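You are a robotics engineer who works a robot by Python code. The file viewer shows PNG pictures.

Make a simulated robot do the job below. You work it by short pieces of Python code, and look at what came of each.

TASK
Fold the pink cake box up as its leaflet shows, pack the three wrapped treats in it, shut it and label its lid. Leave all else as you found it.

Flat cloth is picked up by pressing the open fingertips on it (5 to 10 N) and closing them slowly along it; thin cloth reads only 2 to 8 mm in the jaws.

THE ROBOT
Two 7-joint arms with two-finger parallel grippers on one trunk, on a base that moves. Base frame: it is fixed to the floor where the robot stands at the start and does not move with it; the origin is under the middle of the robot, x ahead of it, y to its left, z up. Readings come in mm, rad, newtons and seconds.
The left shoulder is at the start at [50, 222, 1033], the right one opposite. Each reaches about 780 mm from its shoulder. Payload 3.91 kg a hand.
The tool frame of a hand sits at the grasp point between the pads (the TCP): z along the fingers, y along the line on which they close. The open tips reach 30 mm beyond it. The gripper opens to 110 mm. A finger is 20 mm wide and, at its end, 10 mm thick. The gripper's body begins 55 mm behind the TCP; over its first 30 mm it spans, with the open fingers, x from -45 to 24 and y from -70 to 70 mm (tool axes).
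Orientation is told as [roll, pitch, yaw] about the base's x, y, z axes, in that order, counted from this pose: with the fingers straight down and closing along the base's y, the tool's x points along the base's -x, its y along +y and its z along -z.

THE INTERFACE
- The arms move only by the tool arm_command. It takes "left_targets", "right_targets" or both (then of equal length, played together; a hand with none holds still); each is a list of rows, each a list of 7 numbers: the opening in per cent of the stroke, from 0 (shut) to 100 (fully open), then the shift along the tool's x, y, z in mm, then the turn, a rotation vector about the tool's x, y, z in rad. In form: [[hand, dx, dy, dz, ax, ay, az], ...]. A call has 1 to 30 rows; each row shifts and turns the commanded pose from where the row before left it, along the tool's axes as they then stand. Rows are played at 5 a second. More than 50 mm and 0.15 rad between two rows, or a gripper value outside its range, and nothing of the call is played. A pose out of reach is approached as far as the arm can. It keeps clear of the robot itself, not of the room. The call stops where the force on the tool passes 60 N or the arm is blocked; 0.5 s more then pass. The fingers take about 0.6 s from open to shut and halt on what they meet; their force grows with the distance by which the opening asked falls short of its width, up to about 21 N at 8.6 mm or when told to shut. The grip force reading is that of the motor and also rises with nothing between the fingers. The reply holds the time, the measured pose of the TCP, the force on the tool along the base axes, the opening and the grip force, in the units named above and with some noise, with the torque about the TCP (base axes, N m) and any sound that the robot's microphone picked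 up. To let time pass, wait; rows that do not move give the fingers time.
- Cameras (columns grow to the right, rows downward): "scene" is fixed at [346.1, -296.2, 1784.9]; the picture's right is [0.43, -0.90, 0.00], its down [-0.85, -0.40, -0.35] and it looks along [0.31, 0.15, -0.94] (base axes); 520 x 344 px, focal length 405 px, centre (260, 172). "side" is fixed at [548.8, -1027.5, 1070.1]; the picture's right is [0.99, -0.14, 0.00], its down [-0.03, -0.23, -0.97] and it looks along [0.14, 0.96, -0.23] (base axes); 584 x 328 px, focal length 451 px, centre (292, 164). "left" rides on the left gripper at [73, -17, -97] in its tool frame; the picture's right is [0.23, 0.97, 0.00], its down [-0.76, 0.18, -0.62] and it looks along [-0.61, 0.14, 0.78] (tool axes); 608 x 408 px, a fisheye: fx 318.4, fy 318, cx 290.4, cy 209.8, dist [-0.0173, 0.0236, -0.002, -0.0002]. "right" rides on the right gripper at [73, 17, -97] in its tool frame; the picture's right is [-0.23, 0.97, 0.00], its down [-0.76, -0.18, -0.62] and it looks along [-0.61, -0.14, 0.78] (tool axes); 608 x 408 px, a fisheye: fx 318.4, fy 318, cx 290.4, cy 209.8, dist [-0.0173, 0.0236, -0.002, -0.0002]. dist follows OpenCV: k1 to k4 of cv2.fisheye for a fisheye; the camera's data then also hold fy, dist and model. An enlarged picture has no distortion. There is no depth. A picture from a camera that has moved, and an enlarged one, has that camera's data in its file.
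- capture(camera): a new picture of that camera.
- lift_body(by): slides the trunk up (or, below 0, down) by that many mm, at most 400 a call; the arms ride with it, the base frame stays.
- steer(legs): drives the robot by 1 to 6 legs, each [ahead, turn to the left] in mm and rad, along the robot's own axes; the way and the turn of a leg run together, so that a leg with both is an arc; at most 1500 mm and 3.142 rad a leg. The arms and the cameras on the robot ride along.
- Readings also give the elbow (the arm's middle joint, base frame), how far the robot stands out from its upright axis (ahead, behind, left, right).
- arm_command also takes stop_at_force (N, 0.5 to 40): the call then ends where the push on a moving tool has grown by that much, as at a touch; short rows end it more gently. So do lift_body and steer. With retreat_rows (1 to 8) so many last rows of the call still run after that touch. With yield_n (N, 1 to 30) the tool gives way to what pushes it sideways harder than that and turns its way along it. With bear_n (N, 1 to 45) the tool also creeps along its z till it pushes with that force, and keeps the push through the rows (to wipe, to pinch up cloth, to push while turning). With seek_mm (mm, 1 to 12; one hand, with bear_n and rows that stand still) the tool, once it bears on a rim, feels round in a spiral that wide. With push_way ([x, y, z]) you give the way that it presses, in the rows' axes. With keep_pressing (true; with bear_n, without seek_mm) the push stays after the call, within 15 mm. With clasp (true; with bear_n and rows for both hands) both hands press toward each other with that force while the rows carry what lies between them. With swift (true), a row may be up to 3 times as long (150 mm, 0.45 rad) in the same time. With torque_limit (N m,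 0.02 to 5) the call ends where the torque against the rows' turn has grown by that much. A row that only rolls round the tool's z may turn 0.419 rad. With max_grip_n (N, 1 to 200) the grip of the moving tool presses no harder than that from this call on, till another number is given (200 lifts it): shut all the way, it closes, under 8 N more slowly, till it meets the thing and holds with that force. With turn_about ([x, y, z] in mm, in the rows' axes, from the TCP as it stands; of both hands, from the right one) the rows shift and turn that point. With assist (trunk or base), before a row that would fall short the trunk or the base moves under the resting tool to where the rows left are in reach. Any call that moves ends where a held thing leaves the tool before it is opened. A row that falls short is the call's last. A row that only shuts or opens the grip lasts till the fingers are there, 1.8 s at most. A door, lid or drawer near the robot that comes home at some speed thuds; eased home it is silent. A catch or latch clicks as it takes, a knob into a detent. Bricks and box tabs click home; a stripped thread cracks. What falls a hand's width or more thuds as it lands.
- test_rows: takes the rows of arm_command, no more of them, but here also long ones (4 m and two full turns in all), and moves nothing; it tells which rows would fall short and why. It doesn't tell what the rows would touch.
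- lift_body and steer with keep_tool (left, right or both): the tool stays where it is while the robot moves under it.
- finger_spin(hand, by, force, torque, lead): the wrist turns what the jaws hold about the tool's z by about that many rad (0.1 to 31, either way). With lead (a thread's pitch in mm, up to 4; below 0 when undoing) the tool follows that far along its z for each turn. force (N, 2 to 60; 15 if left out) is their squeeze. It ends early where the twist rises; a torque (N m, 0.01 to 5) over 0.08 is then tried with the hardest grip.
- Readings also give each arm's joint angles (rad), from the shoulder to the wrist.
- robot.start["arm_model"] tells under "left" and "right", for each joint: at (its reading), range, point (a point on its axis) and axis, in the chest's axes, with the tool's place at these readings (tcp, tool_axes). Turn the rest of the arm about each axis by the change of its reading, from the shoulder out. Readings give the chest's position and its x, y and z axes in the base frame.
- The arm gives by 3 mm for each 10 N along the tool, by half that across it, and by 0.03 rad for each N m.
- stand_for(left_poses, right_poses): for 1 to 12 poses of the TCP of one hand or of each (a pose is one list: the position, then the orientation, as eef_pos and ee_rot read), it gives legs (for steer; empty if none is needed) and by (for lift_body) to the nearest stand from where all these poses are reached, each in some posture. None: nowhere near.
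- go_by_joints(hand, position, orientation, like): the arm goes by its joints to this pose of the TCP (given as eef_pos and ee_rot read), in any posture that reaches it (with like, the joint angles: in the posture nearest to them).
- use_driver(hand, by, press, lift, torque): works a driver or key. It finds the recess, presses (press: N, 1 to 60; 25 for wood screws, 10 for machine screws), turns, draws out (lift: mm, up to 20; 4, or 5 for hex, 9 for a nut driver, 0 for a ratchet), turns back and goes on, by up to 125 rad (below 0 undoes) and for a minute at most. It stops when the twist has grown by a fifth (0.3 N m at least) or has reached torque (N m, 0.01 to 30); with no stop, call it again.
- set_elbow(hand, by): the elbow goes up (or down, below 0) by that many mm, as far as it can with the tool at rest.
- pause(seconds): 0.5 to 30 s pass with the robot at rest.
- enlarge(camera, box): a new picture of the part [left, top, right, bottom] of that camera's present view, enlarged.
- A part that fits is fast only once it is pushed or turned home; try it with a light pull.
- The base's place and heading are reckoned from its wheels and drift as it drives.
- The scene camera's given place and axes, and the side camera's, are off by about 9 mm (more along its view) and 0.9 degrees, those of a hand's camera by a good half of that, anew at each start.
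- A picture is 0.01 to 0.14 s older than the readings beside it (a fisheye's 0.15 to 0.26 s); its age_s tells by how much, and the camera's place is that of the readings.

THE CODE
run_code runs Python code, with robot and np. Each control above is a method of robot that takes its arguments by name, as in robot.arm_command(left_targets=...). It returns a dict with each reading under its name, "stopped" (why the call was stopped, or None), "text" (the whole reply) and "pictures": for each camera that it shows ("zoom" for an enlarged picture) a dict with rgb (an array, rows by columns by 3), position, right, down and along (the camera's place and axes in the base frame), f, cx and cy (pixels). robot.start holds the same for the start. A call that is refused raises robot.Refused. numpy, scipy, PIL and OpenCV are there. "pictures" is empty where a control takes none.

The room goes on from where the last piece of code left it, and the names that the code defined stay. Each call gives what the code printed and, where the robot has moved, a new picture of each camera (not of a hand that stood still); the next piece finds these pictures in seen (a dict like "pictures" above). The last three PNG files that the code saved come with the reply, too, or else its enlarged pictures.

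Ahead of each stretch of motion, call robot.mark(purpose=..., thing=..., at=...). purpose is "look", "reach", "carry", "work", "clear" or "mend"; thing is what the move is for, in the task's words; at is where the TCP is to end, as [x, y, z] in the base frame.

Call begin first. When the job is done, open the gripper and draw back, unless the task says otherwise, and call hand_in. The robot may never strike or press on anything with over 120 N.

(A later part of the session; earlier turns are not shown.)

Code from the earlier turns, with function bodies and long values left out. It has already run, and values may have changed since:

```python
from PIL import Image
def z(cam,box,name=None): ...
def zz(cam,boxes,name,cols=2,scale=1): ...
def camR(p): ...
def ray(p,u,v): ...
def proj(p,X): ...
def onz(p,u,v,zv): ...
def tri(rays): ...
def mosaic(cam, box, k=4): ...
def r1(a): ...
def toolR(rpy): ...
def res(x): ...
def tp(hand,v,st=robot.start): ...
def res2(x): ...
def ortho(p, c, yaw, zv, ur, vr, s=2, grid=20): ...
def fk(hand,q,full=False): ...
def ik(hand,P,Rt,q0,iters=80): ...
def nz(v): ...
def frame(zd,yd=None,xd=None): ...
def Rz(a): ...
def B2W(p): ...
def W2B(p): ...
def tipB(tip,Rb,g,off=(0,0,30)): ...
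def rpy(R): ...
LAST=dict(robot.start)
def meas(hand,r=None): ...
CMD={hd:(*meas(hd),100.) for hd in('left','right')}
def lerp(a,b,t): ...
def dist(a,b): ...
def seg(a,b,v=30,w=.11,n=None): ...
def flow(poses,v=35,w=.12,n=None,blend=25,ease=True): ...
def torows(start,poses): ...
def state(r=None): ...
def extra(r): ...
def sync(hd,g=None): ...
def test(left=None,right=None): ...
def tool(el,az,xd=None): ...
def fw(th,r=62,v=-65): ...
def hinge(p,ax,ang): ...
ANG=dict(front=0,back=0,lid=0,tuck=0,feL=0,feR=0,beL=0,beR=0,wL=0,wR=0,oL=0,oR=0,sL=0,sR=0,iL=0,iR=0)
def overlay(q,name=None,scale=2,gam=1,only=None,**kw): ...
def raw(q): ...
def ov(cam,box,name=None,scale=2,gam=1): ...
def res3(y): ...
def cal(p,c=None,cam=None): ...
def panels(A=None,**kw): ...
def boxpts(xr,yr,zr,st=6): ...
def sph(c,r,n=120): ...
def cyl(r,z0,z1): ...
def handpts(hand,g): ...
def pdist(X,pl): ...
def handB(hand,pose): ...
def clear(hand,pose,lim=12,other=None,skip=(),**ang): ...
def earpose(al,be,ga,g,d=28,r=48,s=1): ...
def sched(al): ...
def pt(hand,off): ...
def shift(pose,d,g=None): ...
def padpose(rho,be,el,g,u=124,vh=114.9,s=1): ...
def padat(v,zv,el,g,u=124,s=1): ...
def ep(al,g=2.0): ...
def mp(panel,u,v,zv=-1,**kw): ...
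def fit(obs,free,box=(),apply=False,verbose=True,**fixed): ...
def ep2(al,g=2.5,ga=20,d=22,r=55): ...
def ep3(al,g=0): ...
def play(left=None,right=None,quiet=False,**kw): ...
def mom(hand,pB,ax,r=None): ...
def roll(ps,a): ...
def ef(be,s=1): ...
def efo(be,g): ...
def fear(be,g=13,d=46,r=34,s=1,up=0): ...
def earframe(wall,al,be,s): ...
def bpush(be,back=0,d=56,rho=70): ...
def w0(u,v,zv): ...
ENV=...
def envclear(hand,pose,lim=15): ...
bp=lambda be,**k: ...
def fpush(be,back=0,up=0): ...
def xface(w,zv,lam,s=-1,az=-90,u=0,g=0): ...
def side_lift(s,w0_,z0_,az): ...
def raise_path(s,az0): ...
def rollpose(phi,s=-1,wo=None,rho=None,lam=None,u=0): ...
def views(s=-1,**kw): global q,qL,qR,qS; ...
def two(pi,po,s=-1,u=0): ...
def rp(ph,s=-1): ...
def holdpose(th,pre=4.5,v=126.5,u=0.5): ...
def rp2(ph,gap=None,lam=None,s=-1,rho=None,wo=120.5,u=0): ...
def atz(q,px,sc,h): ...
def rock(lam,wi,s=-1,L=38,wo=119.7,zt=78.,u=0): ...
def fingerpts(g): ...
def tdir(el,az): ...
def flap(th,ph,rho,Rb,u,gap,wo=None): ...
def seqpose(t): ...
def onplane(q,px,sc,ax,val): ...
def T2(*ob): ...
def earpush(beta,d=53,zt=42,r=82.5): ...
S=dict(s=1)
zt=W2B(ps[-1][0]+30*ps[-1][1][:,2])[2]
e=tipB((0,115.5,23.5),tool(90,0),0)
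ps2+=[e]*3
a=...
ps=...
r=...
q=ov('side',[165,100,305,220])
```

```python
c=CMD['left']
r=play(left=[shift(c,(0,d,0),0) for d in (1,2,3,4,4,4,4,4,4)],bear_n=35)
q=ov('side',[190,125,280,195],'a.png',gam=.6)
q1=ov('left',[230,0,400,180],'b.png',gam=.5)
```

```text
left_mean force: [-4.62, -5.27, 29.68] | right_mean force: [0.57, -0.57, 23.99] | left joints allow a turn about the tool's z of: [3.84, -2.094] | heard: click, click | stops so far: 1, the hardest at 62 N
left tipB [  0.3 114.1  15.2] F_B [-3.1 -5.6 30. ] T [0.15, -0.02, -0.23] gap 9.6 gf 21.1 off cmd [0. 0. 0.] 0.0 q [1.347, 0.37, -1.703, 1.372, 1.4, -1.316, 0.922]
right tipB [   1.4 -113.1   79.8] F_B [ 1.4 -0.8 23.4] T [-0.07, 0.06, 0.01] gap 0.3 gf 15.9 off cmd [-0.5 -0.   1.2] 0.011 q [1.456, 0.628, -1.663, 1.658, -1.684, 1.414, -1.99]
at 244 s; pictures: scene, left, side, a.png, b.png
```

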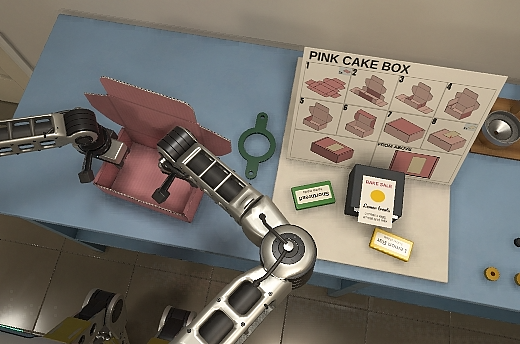

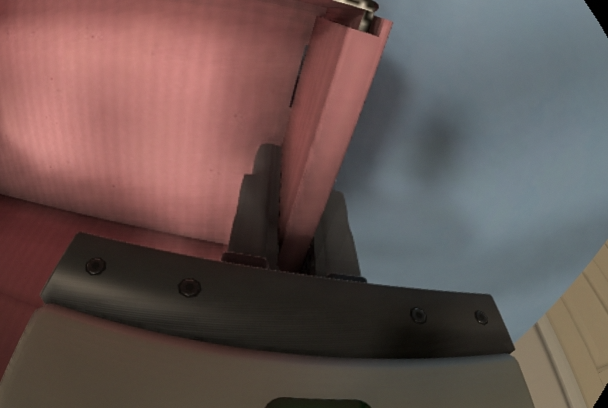

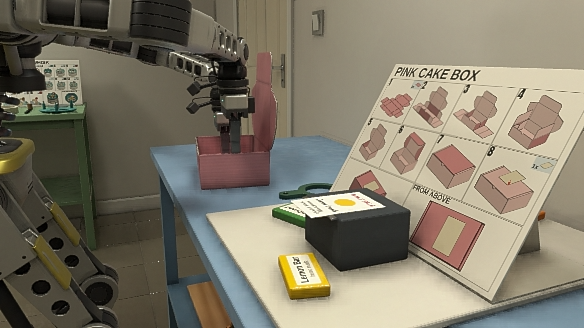

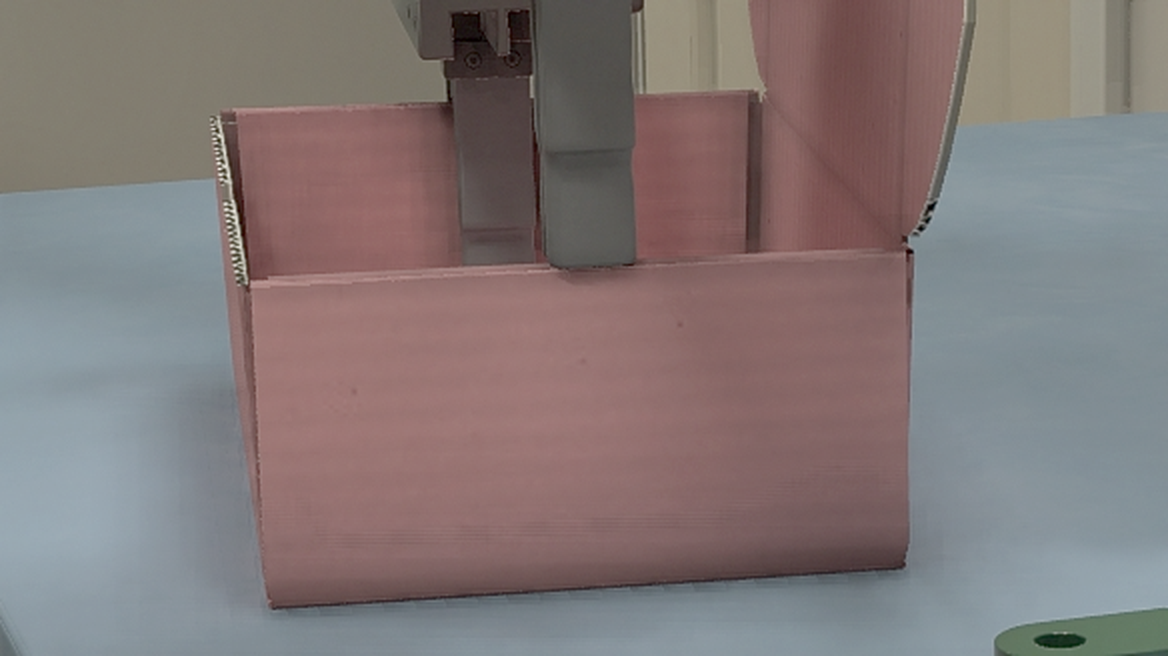

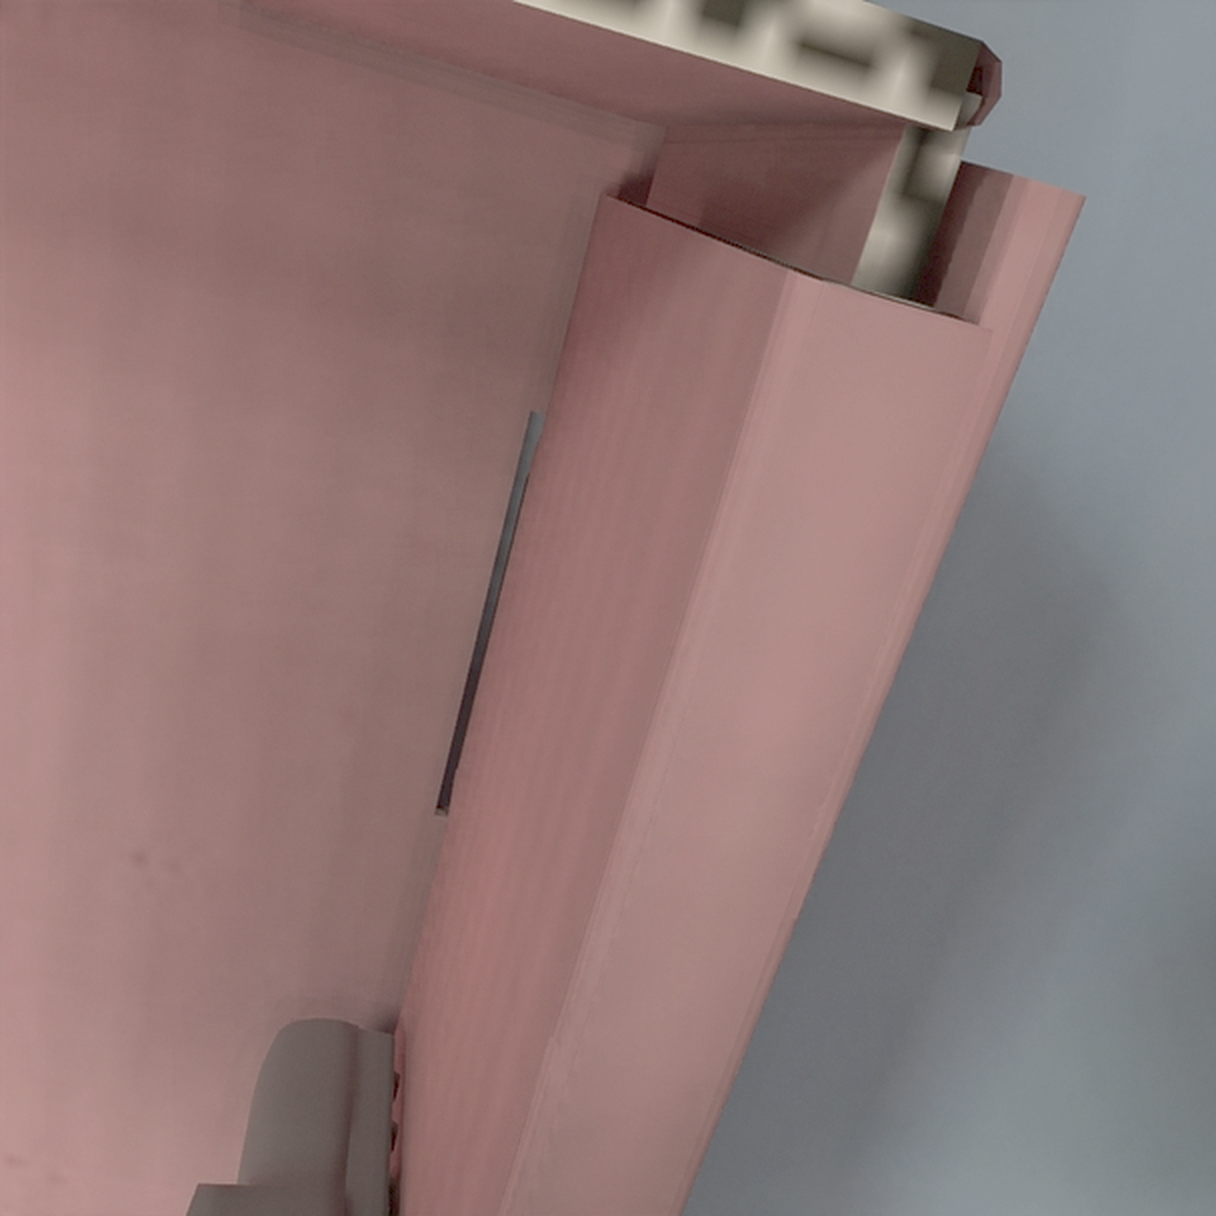

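```python
c=CMD['left']
r=play(left=[shift(c,(-1,-2,9),0),shift(c,(-2,-3,15),15),shift(c,(-2,-3,24),15),shift(c,(-2,-3,42),15)],quiet=True); state(); sync('left',15)
T=tool(90,0)
ps=flow([CMD['left'],tipB((0,115,70),T,15),tipB((0,115,90),T,15)],v=30)+[tipB((0,114,90),T,0),tipB((0,114,83),T,0),tipB((0,114,79),T,0)]
robot.mark(purpose='work',thing='top of the left wall of the cake box',at=[float(x) for x in ps[-1][0]])
r=play(left=ps)
r=play(left=[CMD['left']]*5,bear_n=22)
q=ov('side',[190,125,280,195],'a.png',gam=.6)
q1=ov('left',[230,0,400,180],'b.png',gam=.5)
qS=ov('scene',[270,150,430,280],'c.png',scale=2)
```

```text
left joints allow a turn about the tool's z of: [3.84, -2.094] | stops so far: 1, the hardest at 62 N
left tipB [ -1.8 113.9  41.7] F_B [0.6 0.  0.7] T [0.01, 0.01, -0.02] gap 16.5 gf 0.0 off cmd [  0.3   2.9 -15.5] 0.015 q [1.384, 0.389, -1.672, 1.422, 1.426, -1.379, 0.949]
right tipB [   1.5 -113.    79.7] F_B [-2.3 -1.5 23.7] T [-0.05, 0.14, 0.01] gap 0.3 gf 15.7 off cmd [-0.3  0.1  1.1] 0.004 q [1.459, 0.63, -1.662, 1.662, -1.681, 1.419, -1.99]
left joints allow a turn about the tool's z of: [3.84, -2.094] | stops so far: 1, the hardest at 62 N
left tipB [ -1.  115.6  79. ] F_B [0.3 0.9 4.9] T [0.0, 0.03, 0.04] gap 0.1 gf 15.7 off cmd [-1.1  1.6  0. ] 0.003 q [1.445, 0.405, -1.642, 1.454, 1.471, -1.438, 0.955]
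right tipB [   1.5 -113.    79.8] F_B [-1.7 -0.9 22.9] T [-0.1, 0.15, 0.02] gap 0.3 gf 15.6 off cmd [-0.3  0.1  1.2] 0.004 q [1.454, 0.628, -1.665, 1.658, -1.686, 1.414, -1.99]
left_mean force: [-2.56, 1.18, 18.42] | right_mean force: [-0.02, -1.45, 22.63] | left joints allow a turn about the tool's z of: [3.84, -2.094] | stops so far: 1, the hardest at 62 N
left tipB [ -0.5 115.2  78.9] F_B [-4.   1.9 24.2] T [0.04, 0.11, -0.01] gap 0.1 gf 15.8 off cmd [0. 0. 0.] 0.0 q [1.44, 0.405, -1.639, 1.452, 1.466, -1.433, 0.951]
right tipB [   1.5 -112.9   79.8] F_B [ 1.4 -1.1 22. ] T [-0.05, 0.07, 0.0] gap 0.3 gf 15.9 off cmd [-0.4  0.1  1.2] 0.009 q [1.452, 0.628, -1.665, 1.656, -1.688, 1.41, -1.991]
at 250 s; pictures: scene, left, side, a.png, b.png, c.png
```

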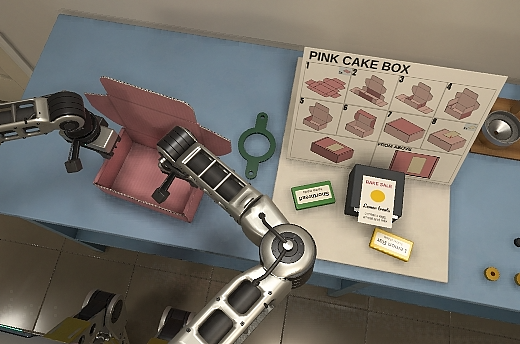

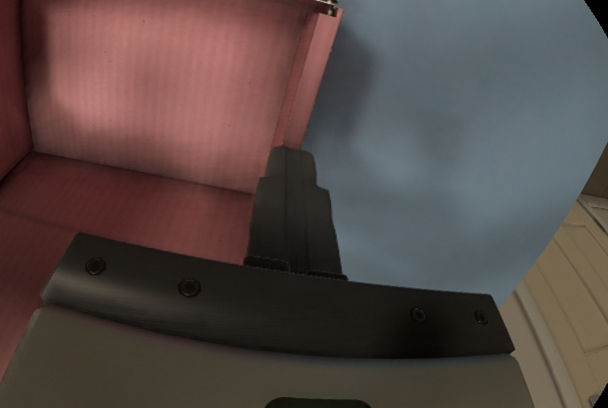

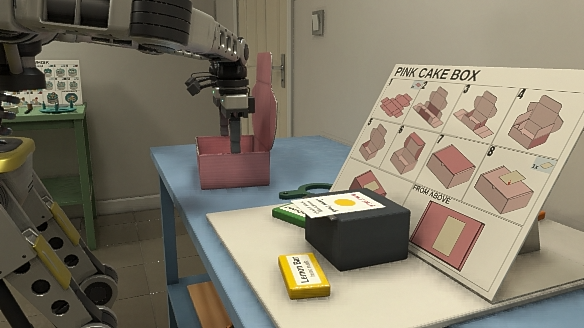

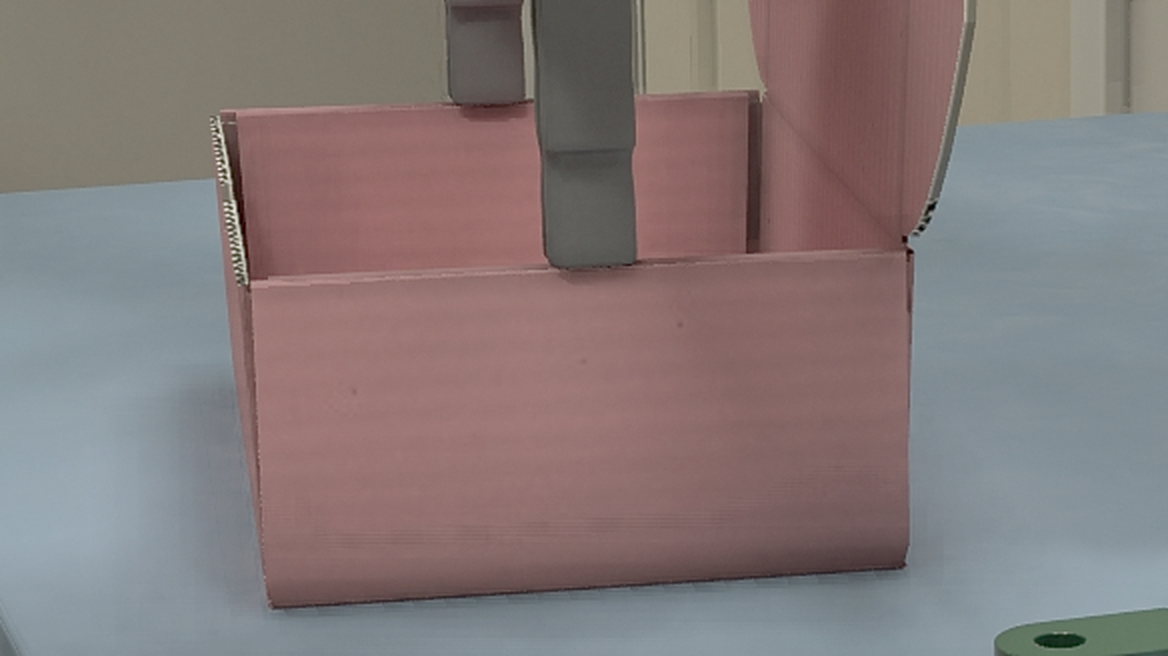

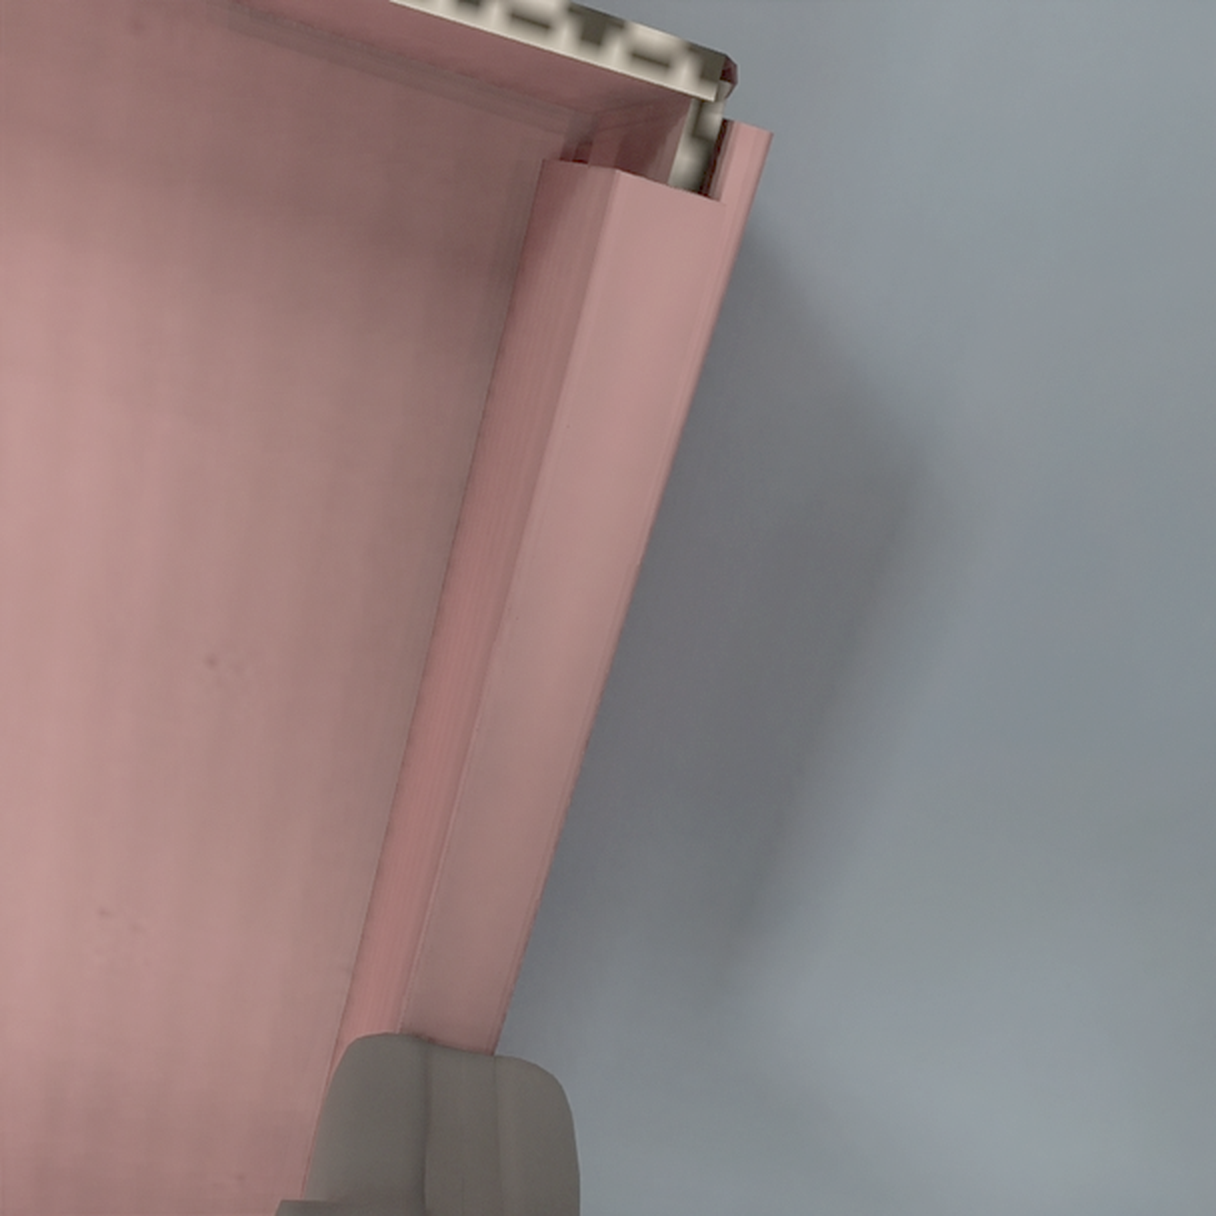

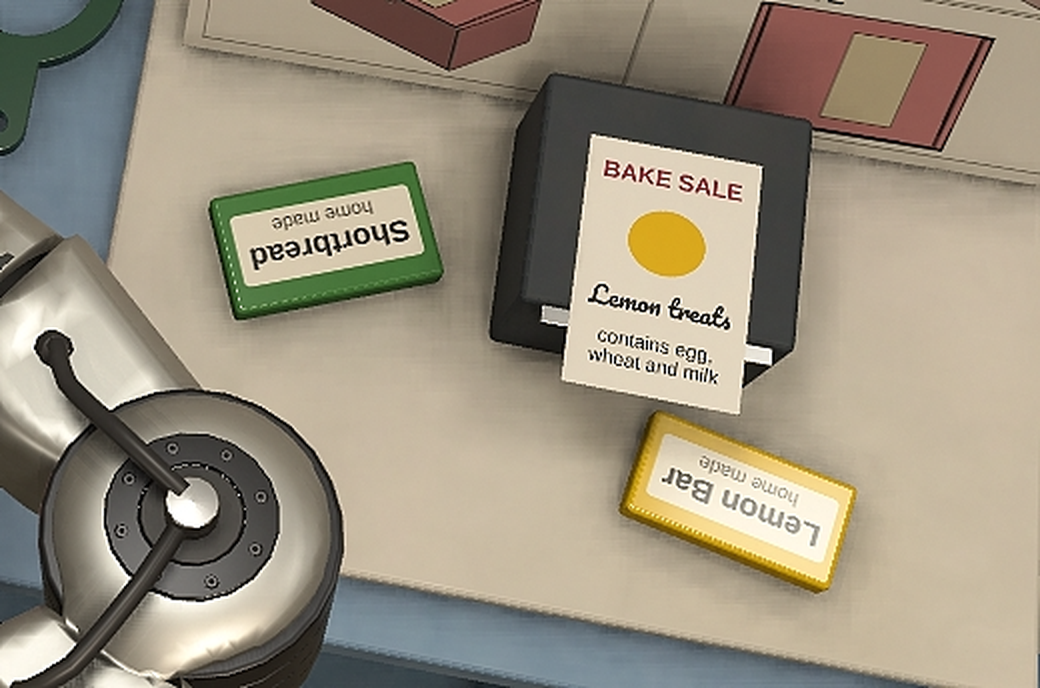

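```python
def WZ(q,px,sc,zv): return onz(q,px[0]/sc-.5,px[1]/sc-.5,zv)
G=np.array([WZ(qS,p,2,805) for p in ((208,198),(413,161),(443,277),(235,319))]); Y=np.array([WZ(qS,p,2,805) for p in ((655,409),(858,487),(828,588),(623,508))])
for nm,C in(('green',G),('yellow',Y)):
    ax=(C[1]-C[0]+C[2]-C[3])/2; bx=(C[3]-C[0]+C[2]-C[1])/2
    print(nm,C.mean(0).round(1),np.linalg.norm(ax).round(1),np.linalg.norm(bx).round(1),np.degrees(np.arctan2(ax[1],ax[0])).round(1),np.degrees(np.arctan2(bx[1],bx[0])).round(1))
print({k:(np.round(v,0).tolist() if np.size(v)<30 else np.shape(v)) for k,v in ENV.items()})
print(robot.start['arm_model'])
print(LAST['text'])
q=ov('side',[480,170,584,270],'a.png',gam=.7)
q2=ov('side',[0,0,220,328],'b.png',gam=.6,scale=2)
```

```text
green [ 680.  -298.9  805. ] 99.7 59.0 -54.4 -145.2
yellow [ 643.9 -514.3  805. ] 94.7 48.9 -87.7 -178.6
{'leaflet': [[747.0, -200.0, 789.0], [847.0, -609.0, 797.0], [997.0, -571.0, 1055.0], [890.0, -162.0, 1055.0]], 'disp': [[772.0, -365.0, 865.0], [798.0, -480.0, 865.0], [655.0, -512.0, 865.0], [629.0, -396.0, 865.0]], 'dispL': [[772.0, -365.0, 865.0], [772.0, -365.0, 789.0], [655.0, -391.0, 789.0], [655.0, -391.0, 865.0]], 'ring': [[654.0, -122.0, 793.0], [659.0, -150.0, 793.0], [763.0, -161.0, 793.0], [852.0, -104.0, 793.0], [847.0, -75.0, 793.0], [745.0, -61.0, 793.0]], 'board': [[510.0, -241.0, 790.0], [614.0, -667.0, 790.0], [1155.0, -534.0, 790.0], [1051.0, -108.0, 790.0]], 'green': [[628, -275, 805], [676, -243, 805], [730, -322, 805], [682, -355, 805]]}
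{'left': {'at': [1.39923, 0.87842, -1.00932, 1.72334, 1.5214, -2.0101, 0.80372], 'range': [[-1.15192, 2.96706], [-0.40143, 2.56563], [-2.56563, 2.56563], [0.03491, 2.51327], [-2.86234, 2.86234], [-2.00713, 2.00713], [-3.00197, 3.00197]], 'point': [[50.0, 157.8, 0.0], [50.0, 222.2, 0.0], [106.2, 291.0, -9.7], [251.8, 440.5, -24.2], [324.5, 394.1, 14.1], [447.6, 266.6, 97.4], [447.6, 266.6, 42.4]], 'axis': [[0.0, -1.0, 0.0], [0.1708, 0.0, 0.9853], [-0.629, -0.7698, 0.109], [0.2593, -0.3399, -0.904], [-0.6289, 0.651, -0.4251], [-0.7193, -0.6947, 0.0003], [0.0003, 0.0001, 1.0]], 'slides': [False, False, False, False, False, False, False], 'tcp': [447.6, 266.6, -92.6], 'tool_axes': [[-1.0, -0.0009, 0.0003], [-0.0009, 1.0, -0.0001], [-0.0003, -0.0001, -1.0]]}, 'right': {'at': [1.57219, 0.61279, -1.21789, 1.93033, -1.44059, 1.90066, -1.80223], 'range': [[-1.15192, 2.96706], [-0.40143, 2.56563], [-2.56563, 2.56563], [0.03491, 2.51327], [-2.86234, 2.86234], [-2.00713, 2.00713], [-3.00197, 3.00197]], 'point': [[50.0, -157.8, 0.0], [50.0, -222.2, 0.0], [123.0, -273.6, 0.1], [304.2, -378.0, 7.3], [343.3, -298.5, 39.6], [385.8, -118.2, 103.0], [385.8, -118.2, 48.0]], 'axis': [[0.0, -1.0, 0.0], [0.0014, 0.0, -1.0], [0.8181, -0.5751, 0.0011], [-0.2, -0.2827, 0.9381], [0.217, 0.9209, 0.3238], [-0.9733, 0.2293, -0.0001], [0.0001, -0.0001, -1.0]], 'slides': [False, False, False, False, False, False, False], 'tcp': [385.9, -118.2, -87.0], 'tool_axes': [[-1.0, 0.0, -0.0001], [0.0, 1.0, -0.0001], [0.0001, -0.0001, -1.0]]}}
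t: 249.5
left_eef_pos: [547.6, 189.4, 890.7]
left_ee_rot: [-0.005, -0.005, 0.104]
left_contact_force: [-4.2, 1.5, 24.2]
left_mean force: [-2.56, 1.18, 18.42]
left_ft_torque: [0.04, 0.11, -0.01]
left_finger_gap: 0.1
left_grasp_force: 15.8
left_joint angles: [1.44, 0.405, -1.639, 1.452, 1.466, -1.433, 0.951]
left_elbow: [348.0, 391.5, 1117.0]
right_eef_pos: [572.3, -37.7, 891.6]
right_ee_rot: [0.004, -0.012, 0.103]
right_contact_force: [1.5, -1.0, 22.0]
right_mean force: [-0.02, -1.45, 22.63]
right_still pressing with: 24
right_ft_torque: [-0.05, 0.07, 0.0]
right_finger_gap: 0.3
right_grasp_force: 15.9
right_joint angles: [1.452, 0.628, -1.665, 1.656, -1.688, 1.41, -1.991]
right_elbow: [467.0, -300.0, 1126.4]
left joints allow a turn about the tool's z of: [3.84, -2.094]
trunk travel left (down, up): [-396.0, 86.0]
robot x, y, heading: [93.7, 10.8, 0.213]
stands out: [530.0, 293.0, 384.0, 444.0]
chest position: [88.3, 8.1, 1156.8]
chest axes: [[0.9781, 0.2082, 0.0038], [-0.2082, 0.9781, -0.0003], [-0.0038, -0.0005, 1.0]]
stops so far: 1, the hardest at 62 N
at 250 s; pictures: a.png, b.png
```

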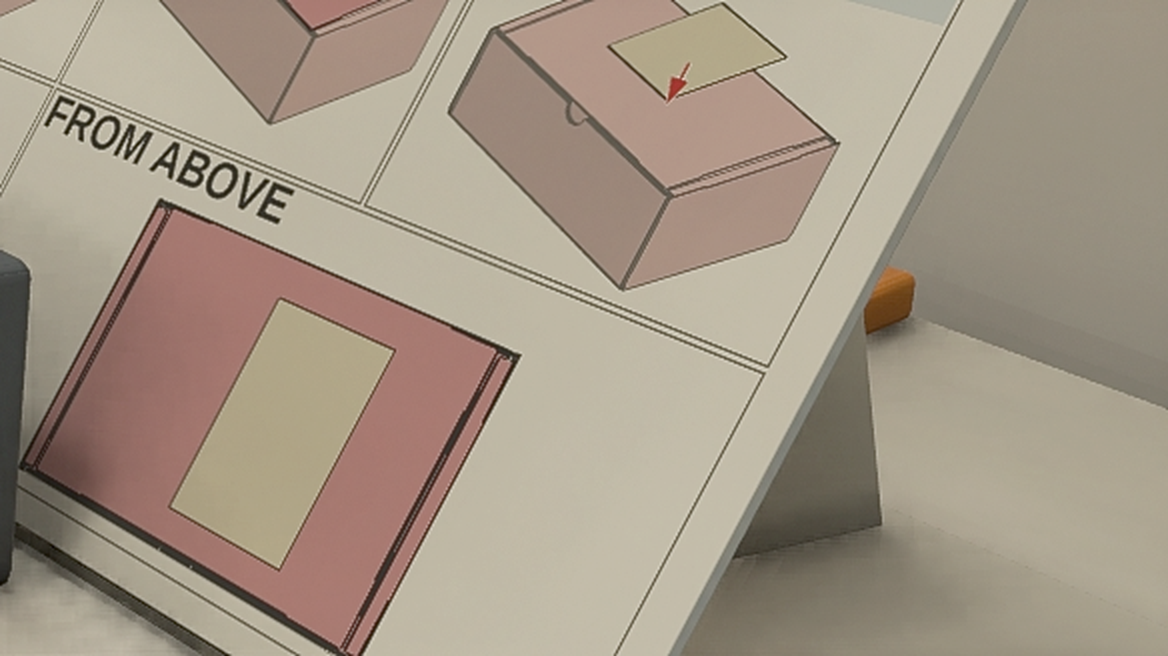

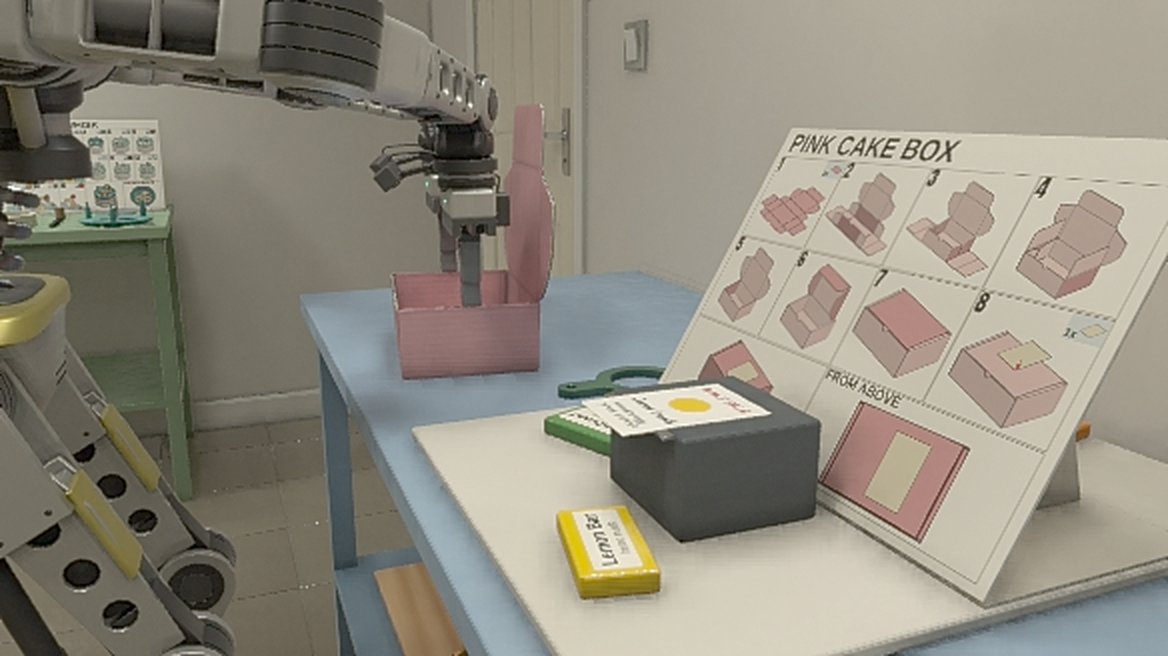

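```python
print(robot.start['text'][:1500])
qa=ov('scene',[0,220,260,344],'a.png',gam=.55)
qb=ov('scene',[220,230,480,344],'b.png',gam=.55)
qc=ov('side',[0,60,230,328],'c.png',gam=.55)
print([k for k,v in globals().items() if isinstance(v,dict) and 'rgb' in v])
```

```text
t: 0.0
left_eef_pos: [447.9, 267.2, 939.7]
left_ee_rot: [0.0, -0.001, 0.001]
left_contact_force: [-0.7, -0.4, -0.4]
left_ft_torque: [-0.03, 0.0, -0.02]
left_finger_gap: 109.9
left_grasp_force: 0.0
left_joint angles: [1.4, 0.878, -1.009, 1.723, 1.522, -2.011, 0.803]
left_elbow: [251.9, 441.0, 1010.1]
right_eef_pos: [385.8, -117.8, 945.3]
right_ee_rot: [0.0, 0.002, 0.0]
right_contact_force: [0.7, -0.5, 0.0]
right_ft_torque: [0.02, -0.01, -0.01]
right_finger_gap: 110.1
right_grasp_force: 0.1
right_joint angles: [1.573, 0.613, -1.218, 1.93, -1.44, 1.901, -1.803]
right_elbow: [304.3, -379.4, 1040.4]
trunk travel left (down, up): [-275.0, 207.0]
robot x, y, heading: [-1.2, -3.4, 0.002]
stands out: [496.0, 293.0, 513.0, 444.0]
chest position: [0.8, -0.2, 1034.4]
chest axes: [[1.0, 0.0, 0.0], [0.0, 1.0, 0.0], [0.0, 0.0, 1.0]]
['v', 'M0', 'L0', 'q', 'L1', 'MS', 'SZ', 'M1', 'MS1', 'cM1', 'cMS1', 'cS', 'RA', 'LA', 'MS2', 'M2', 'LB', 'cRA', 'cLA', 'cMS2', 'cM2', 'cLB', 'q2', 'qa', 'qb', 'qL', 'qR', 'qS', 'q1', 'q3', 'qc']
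at 250 s; pictures: a.png, b.png, c.png
```

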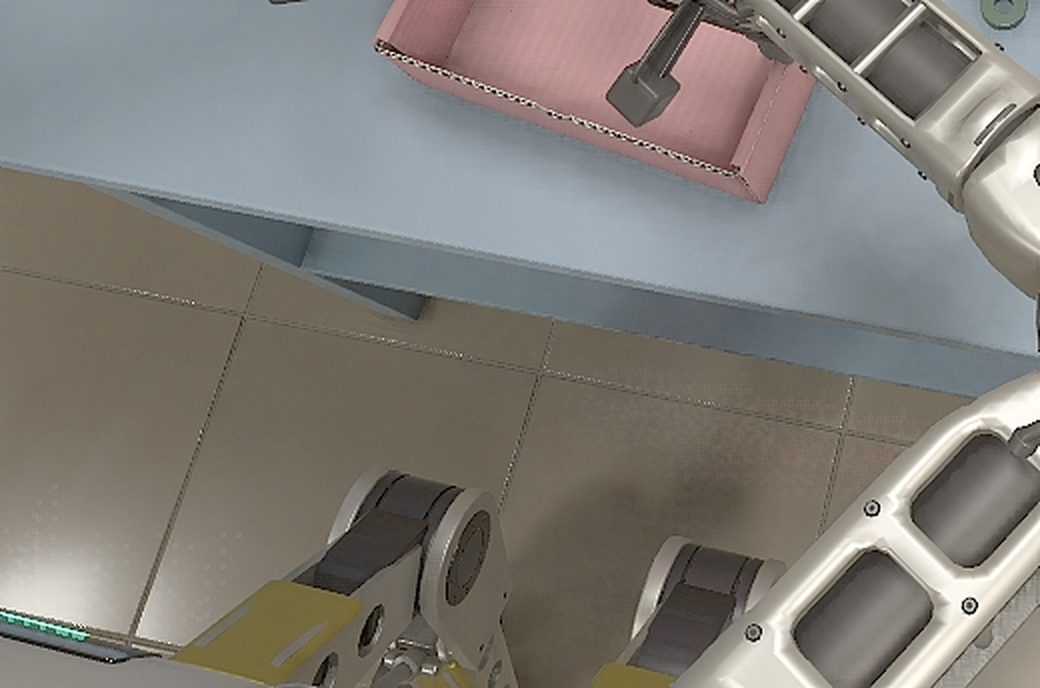

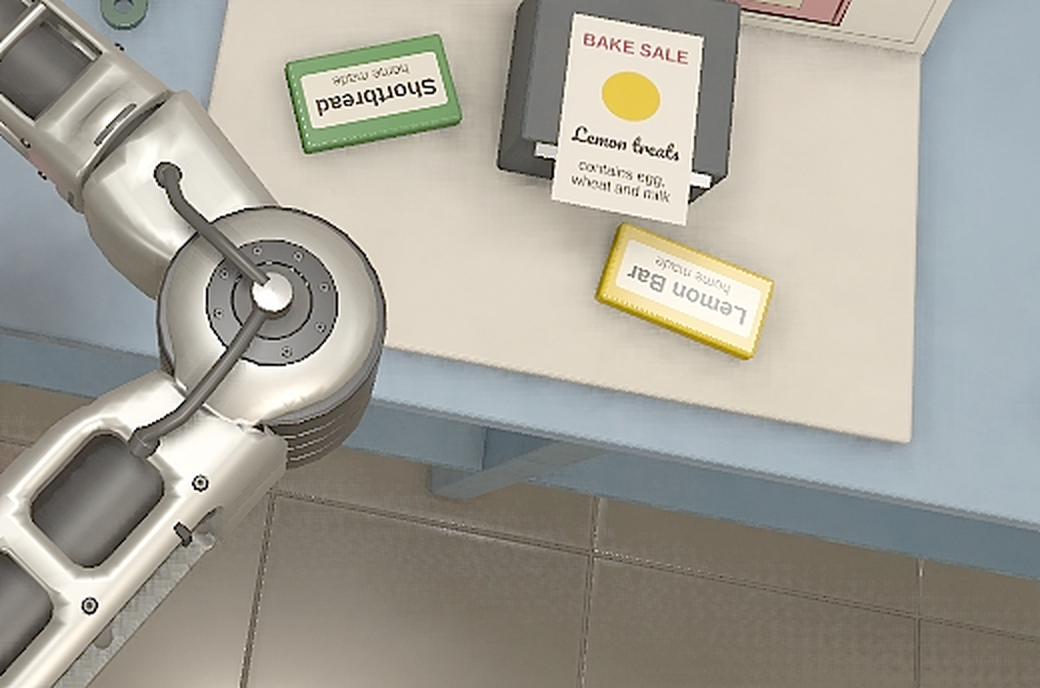

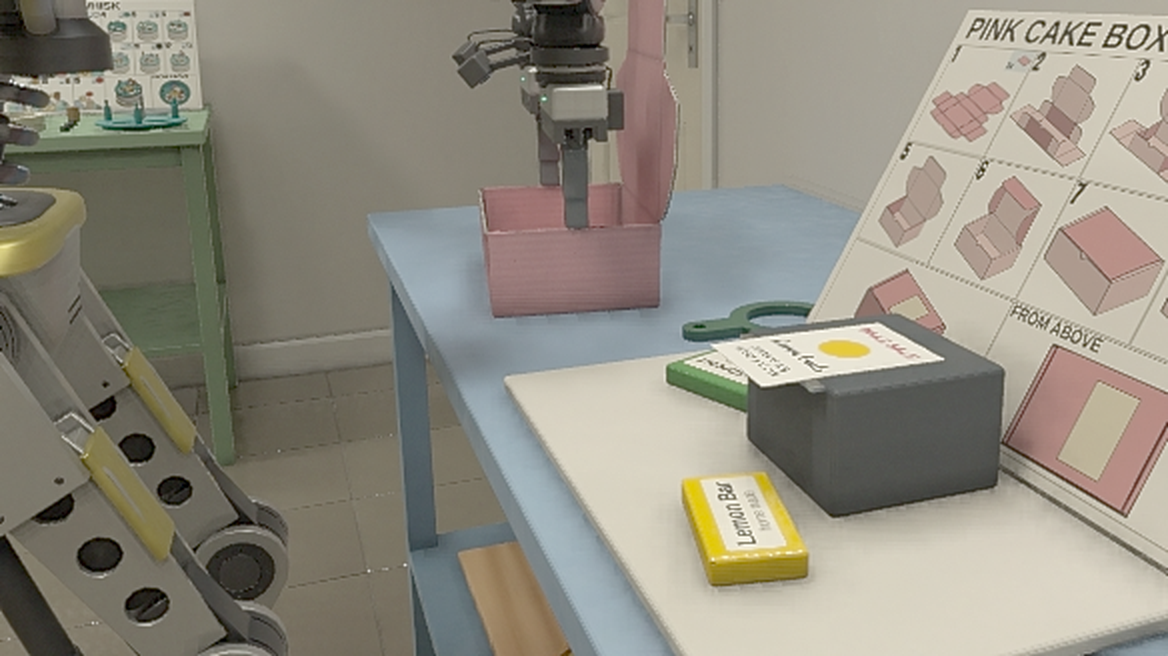

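```python
names=['M0','L0','L1','MS','SZ','M1','RA','LA','M2','LB']
W=Image.new('RGB',(2000,1300))
from PIL import ImageDraw
for i,n in enumerate(names):
    p=globals()[n]; im=Image.fromarray((255*(p['rgb']/255.)**.7).astype(np.uint8)); print(n,im.size,np.round(p['position']),np.round(p['along'],2))
    im.thumbnail((500,430)); W.paste(im,((i%4)*500,(i//4)*433)); ImageDraw.Draw(W).text(((i%4)*500+4,(i//4)*433+4),n,fill=(255,255,0))
W.save('a.png')
for i,c in enumerate(('left','right')):
    p=robot.start['pictures'][c]; Image.fromarray((255*(p['rgb']/255.)**.6).astype(np.uint8)).resize((1216,816)).save('bc'[i]+'.png')
```

```text
M0 (1300, 1125) [ 346. -296. 1785.] [ 0.31  0.15 -0.94]
L0 (608, 608) [ 375.  249. 1038.] [ 0.61  0.14 -0.78]
L1 (608, 608) [ 375.  249. 1038.] [ 0.61  0.14 -0.78]
MS (1450, 675) [  549. -1028.  1070.] [ 0.14  0.96 -0.23]
SZ (584, 328) [  549. -1028.  1070.] [ 0.14  0.96 -0.23]
M1 (1060, 1080) [ 346. -296. 1785.] [ 0.31  0.15 -0.94]
RA (608, 608) [ 313. -101. 1044.] [ 0.61 -0.14 -0.78]
LA (608, 608) [ 375.  249. 1038.] [ 0.61  0.14 -0.78]
M2 (1400, 504) [ 346. -296. 1785.] [ 0.31  0.15 -0.94]
LB (608, 608) [ 375.  249. 1038.] [ 0.61  0.14 -0.78]
at 250 s; pictures: a.png, b.png, c.png
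```

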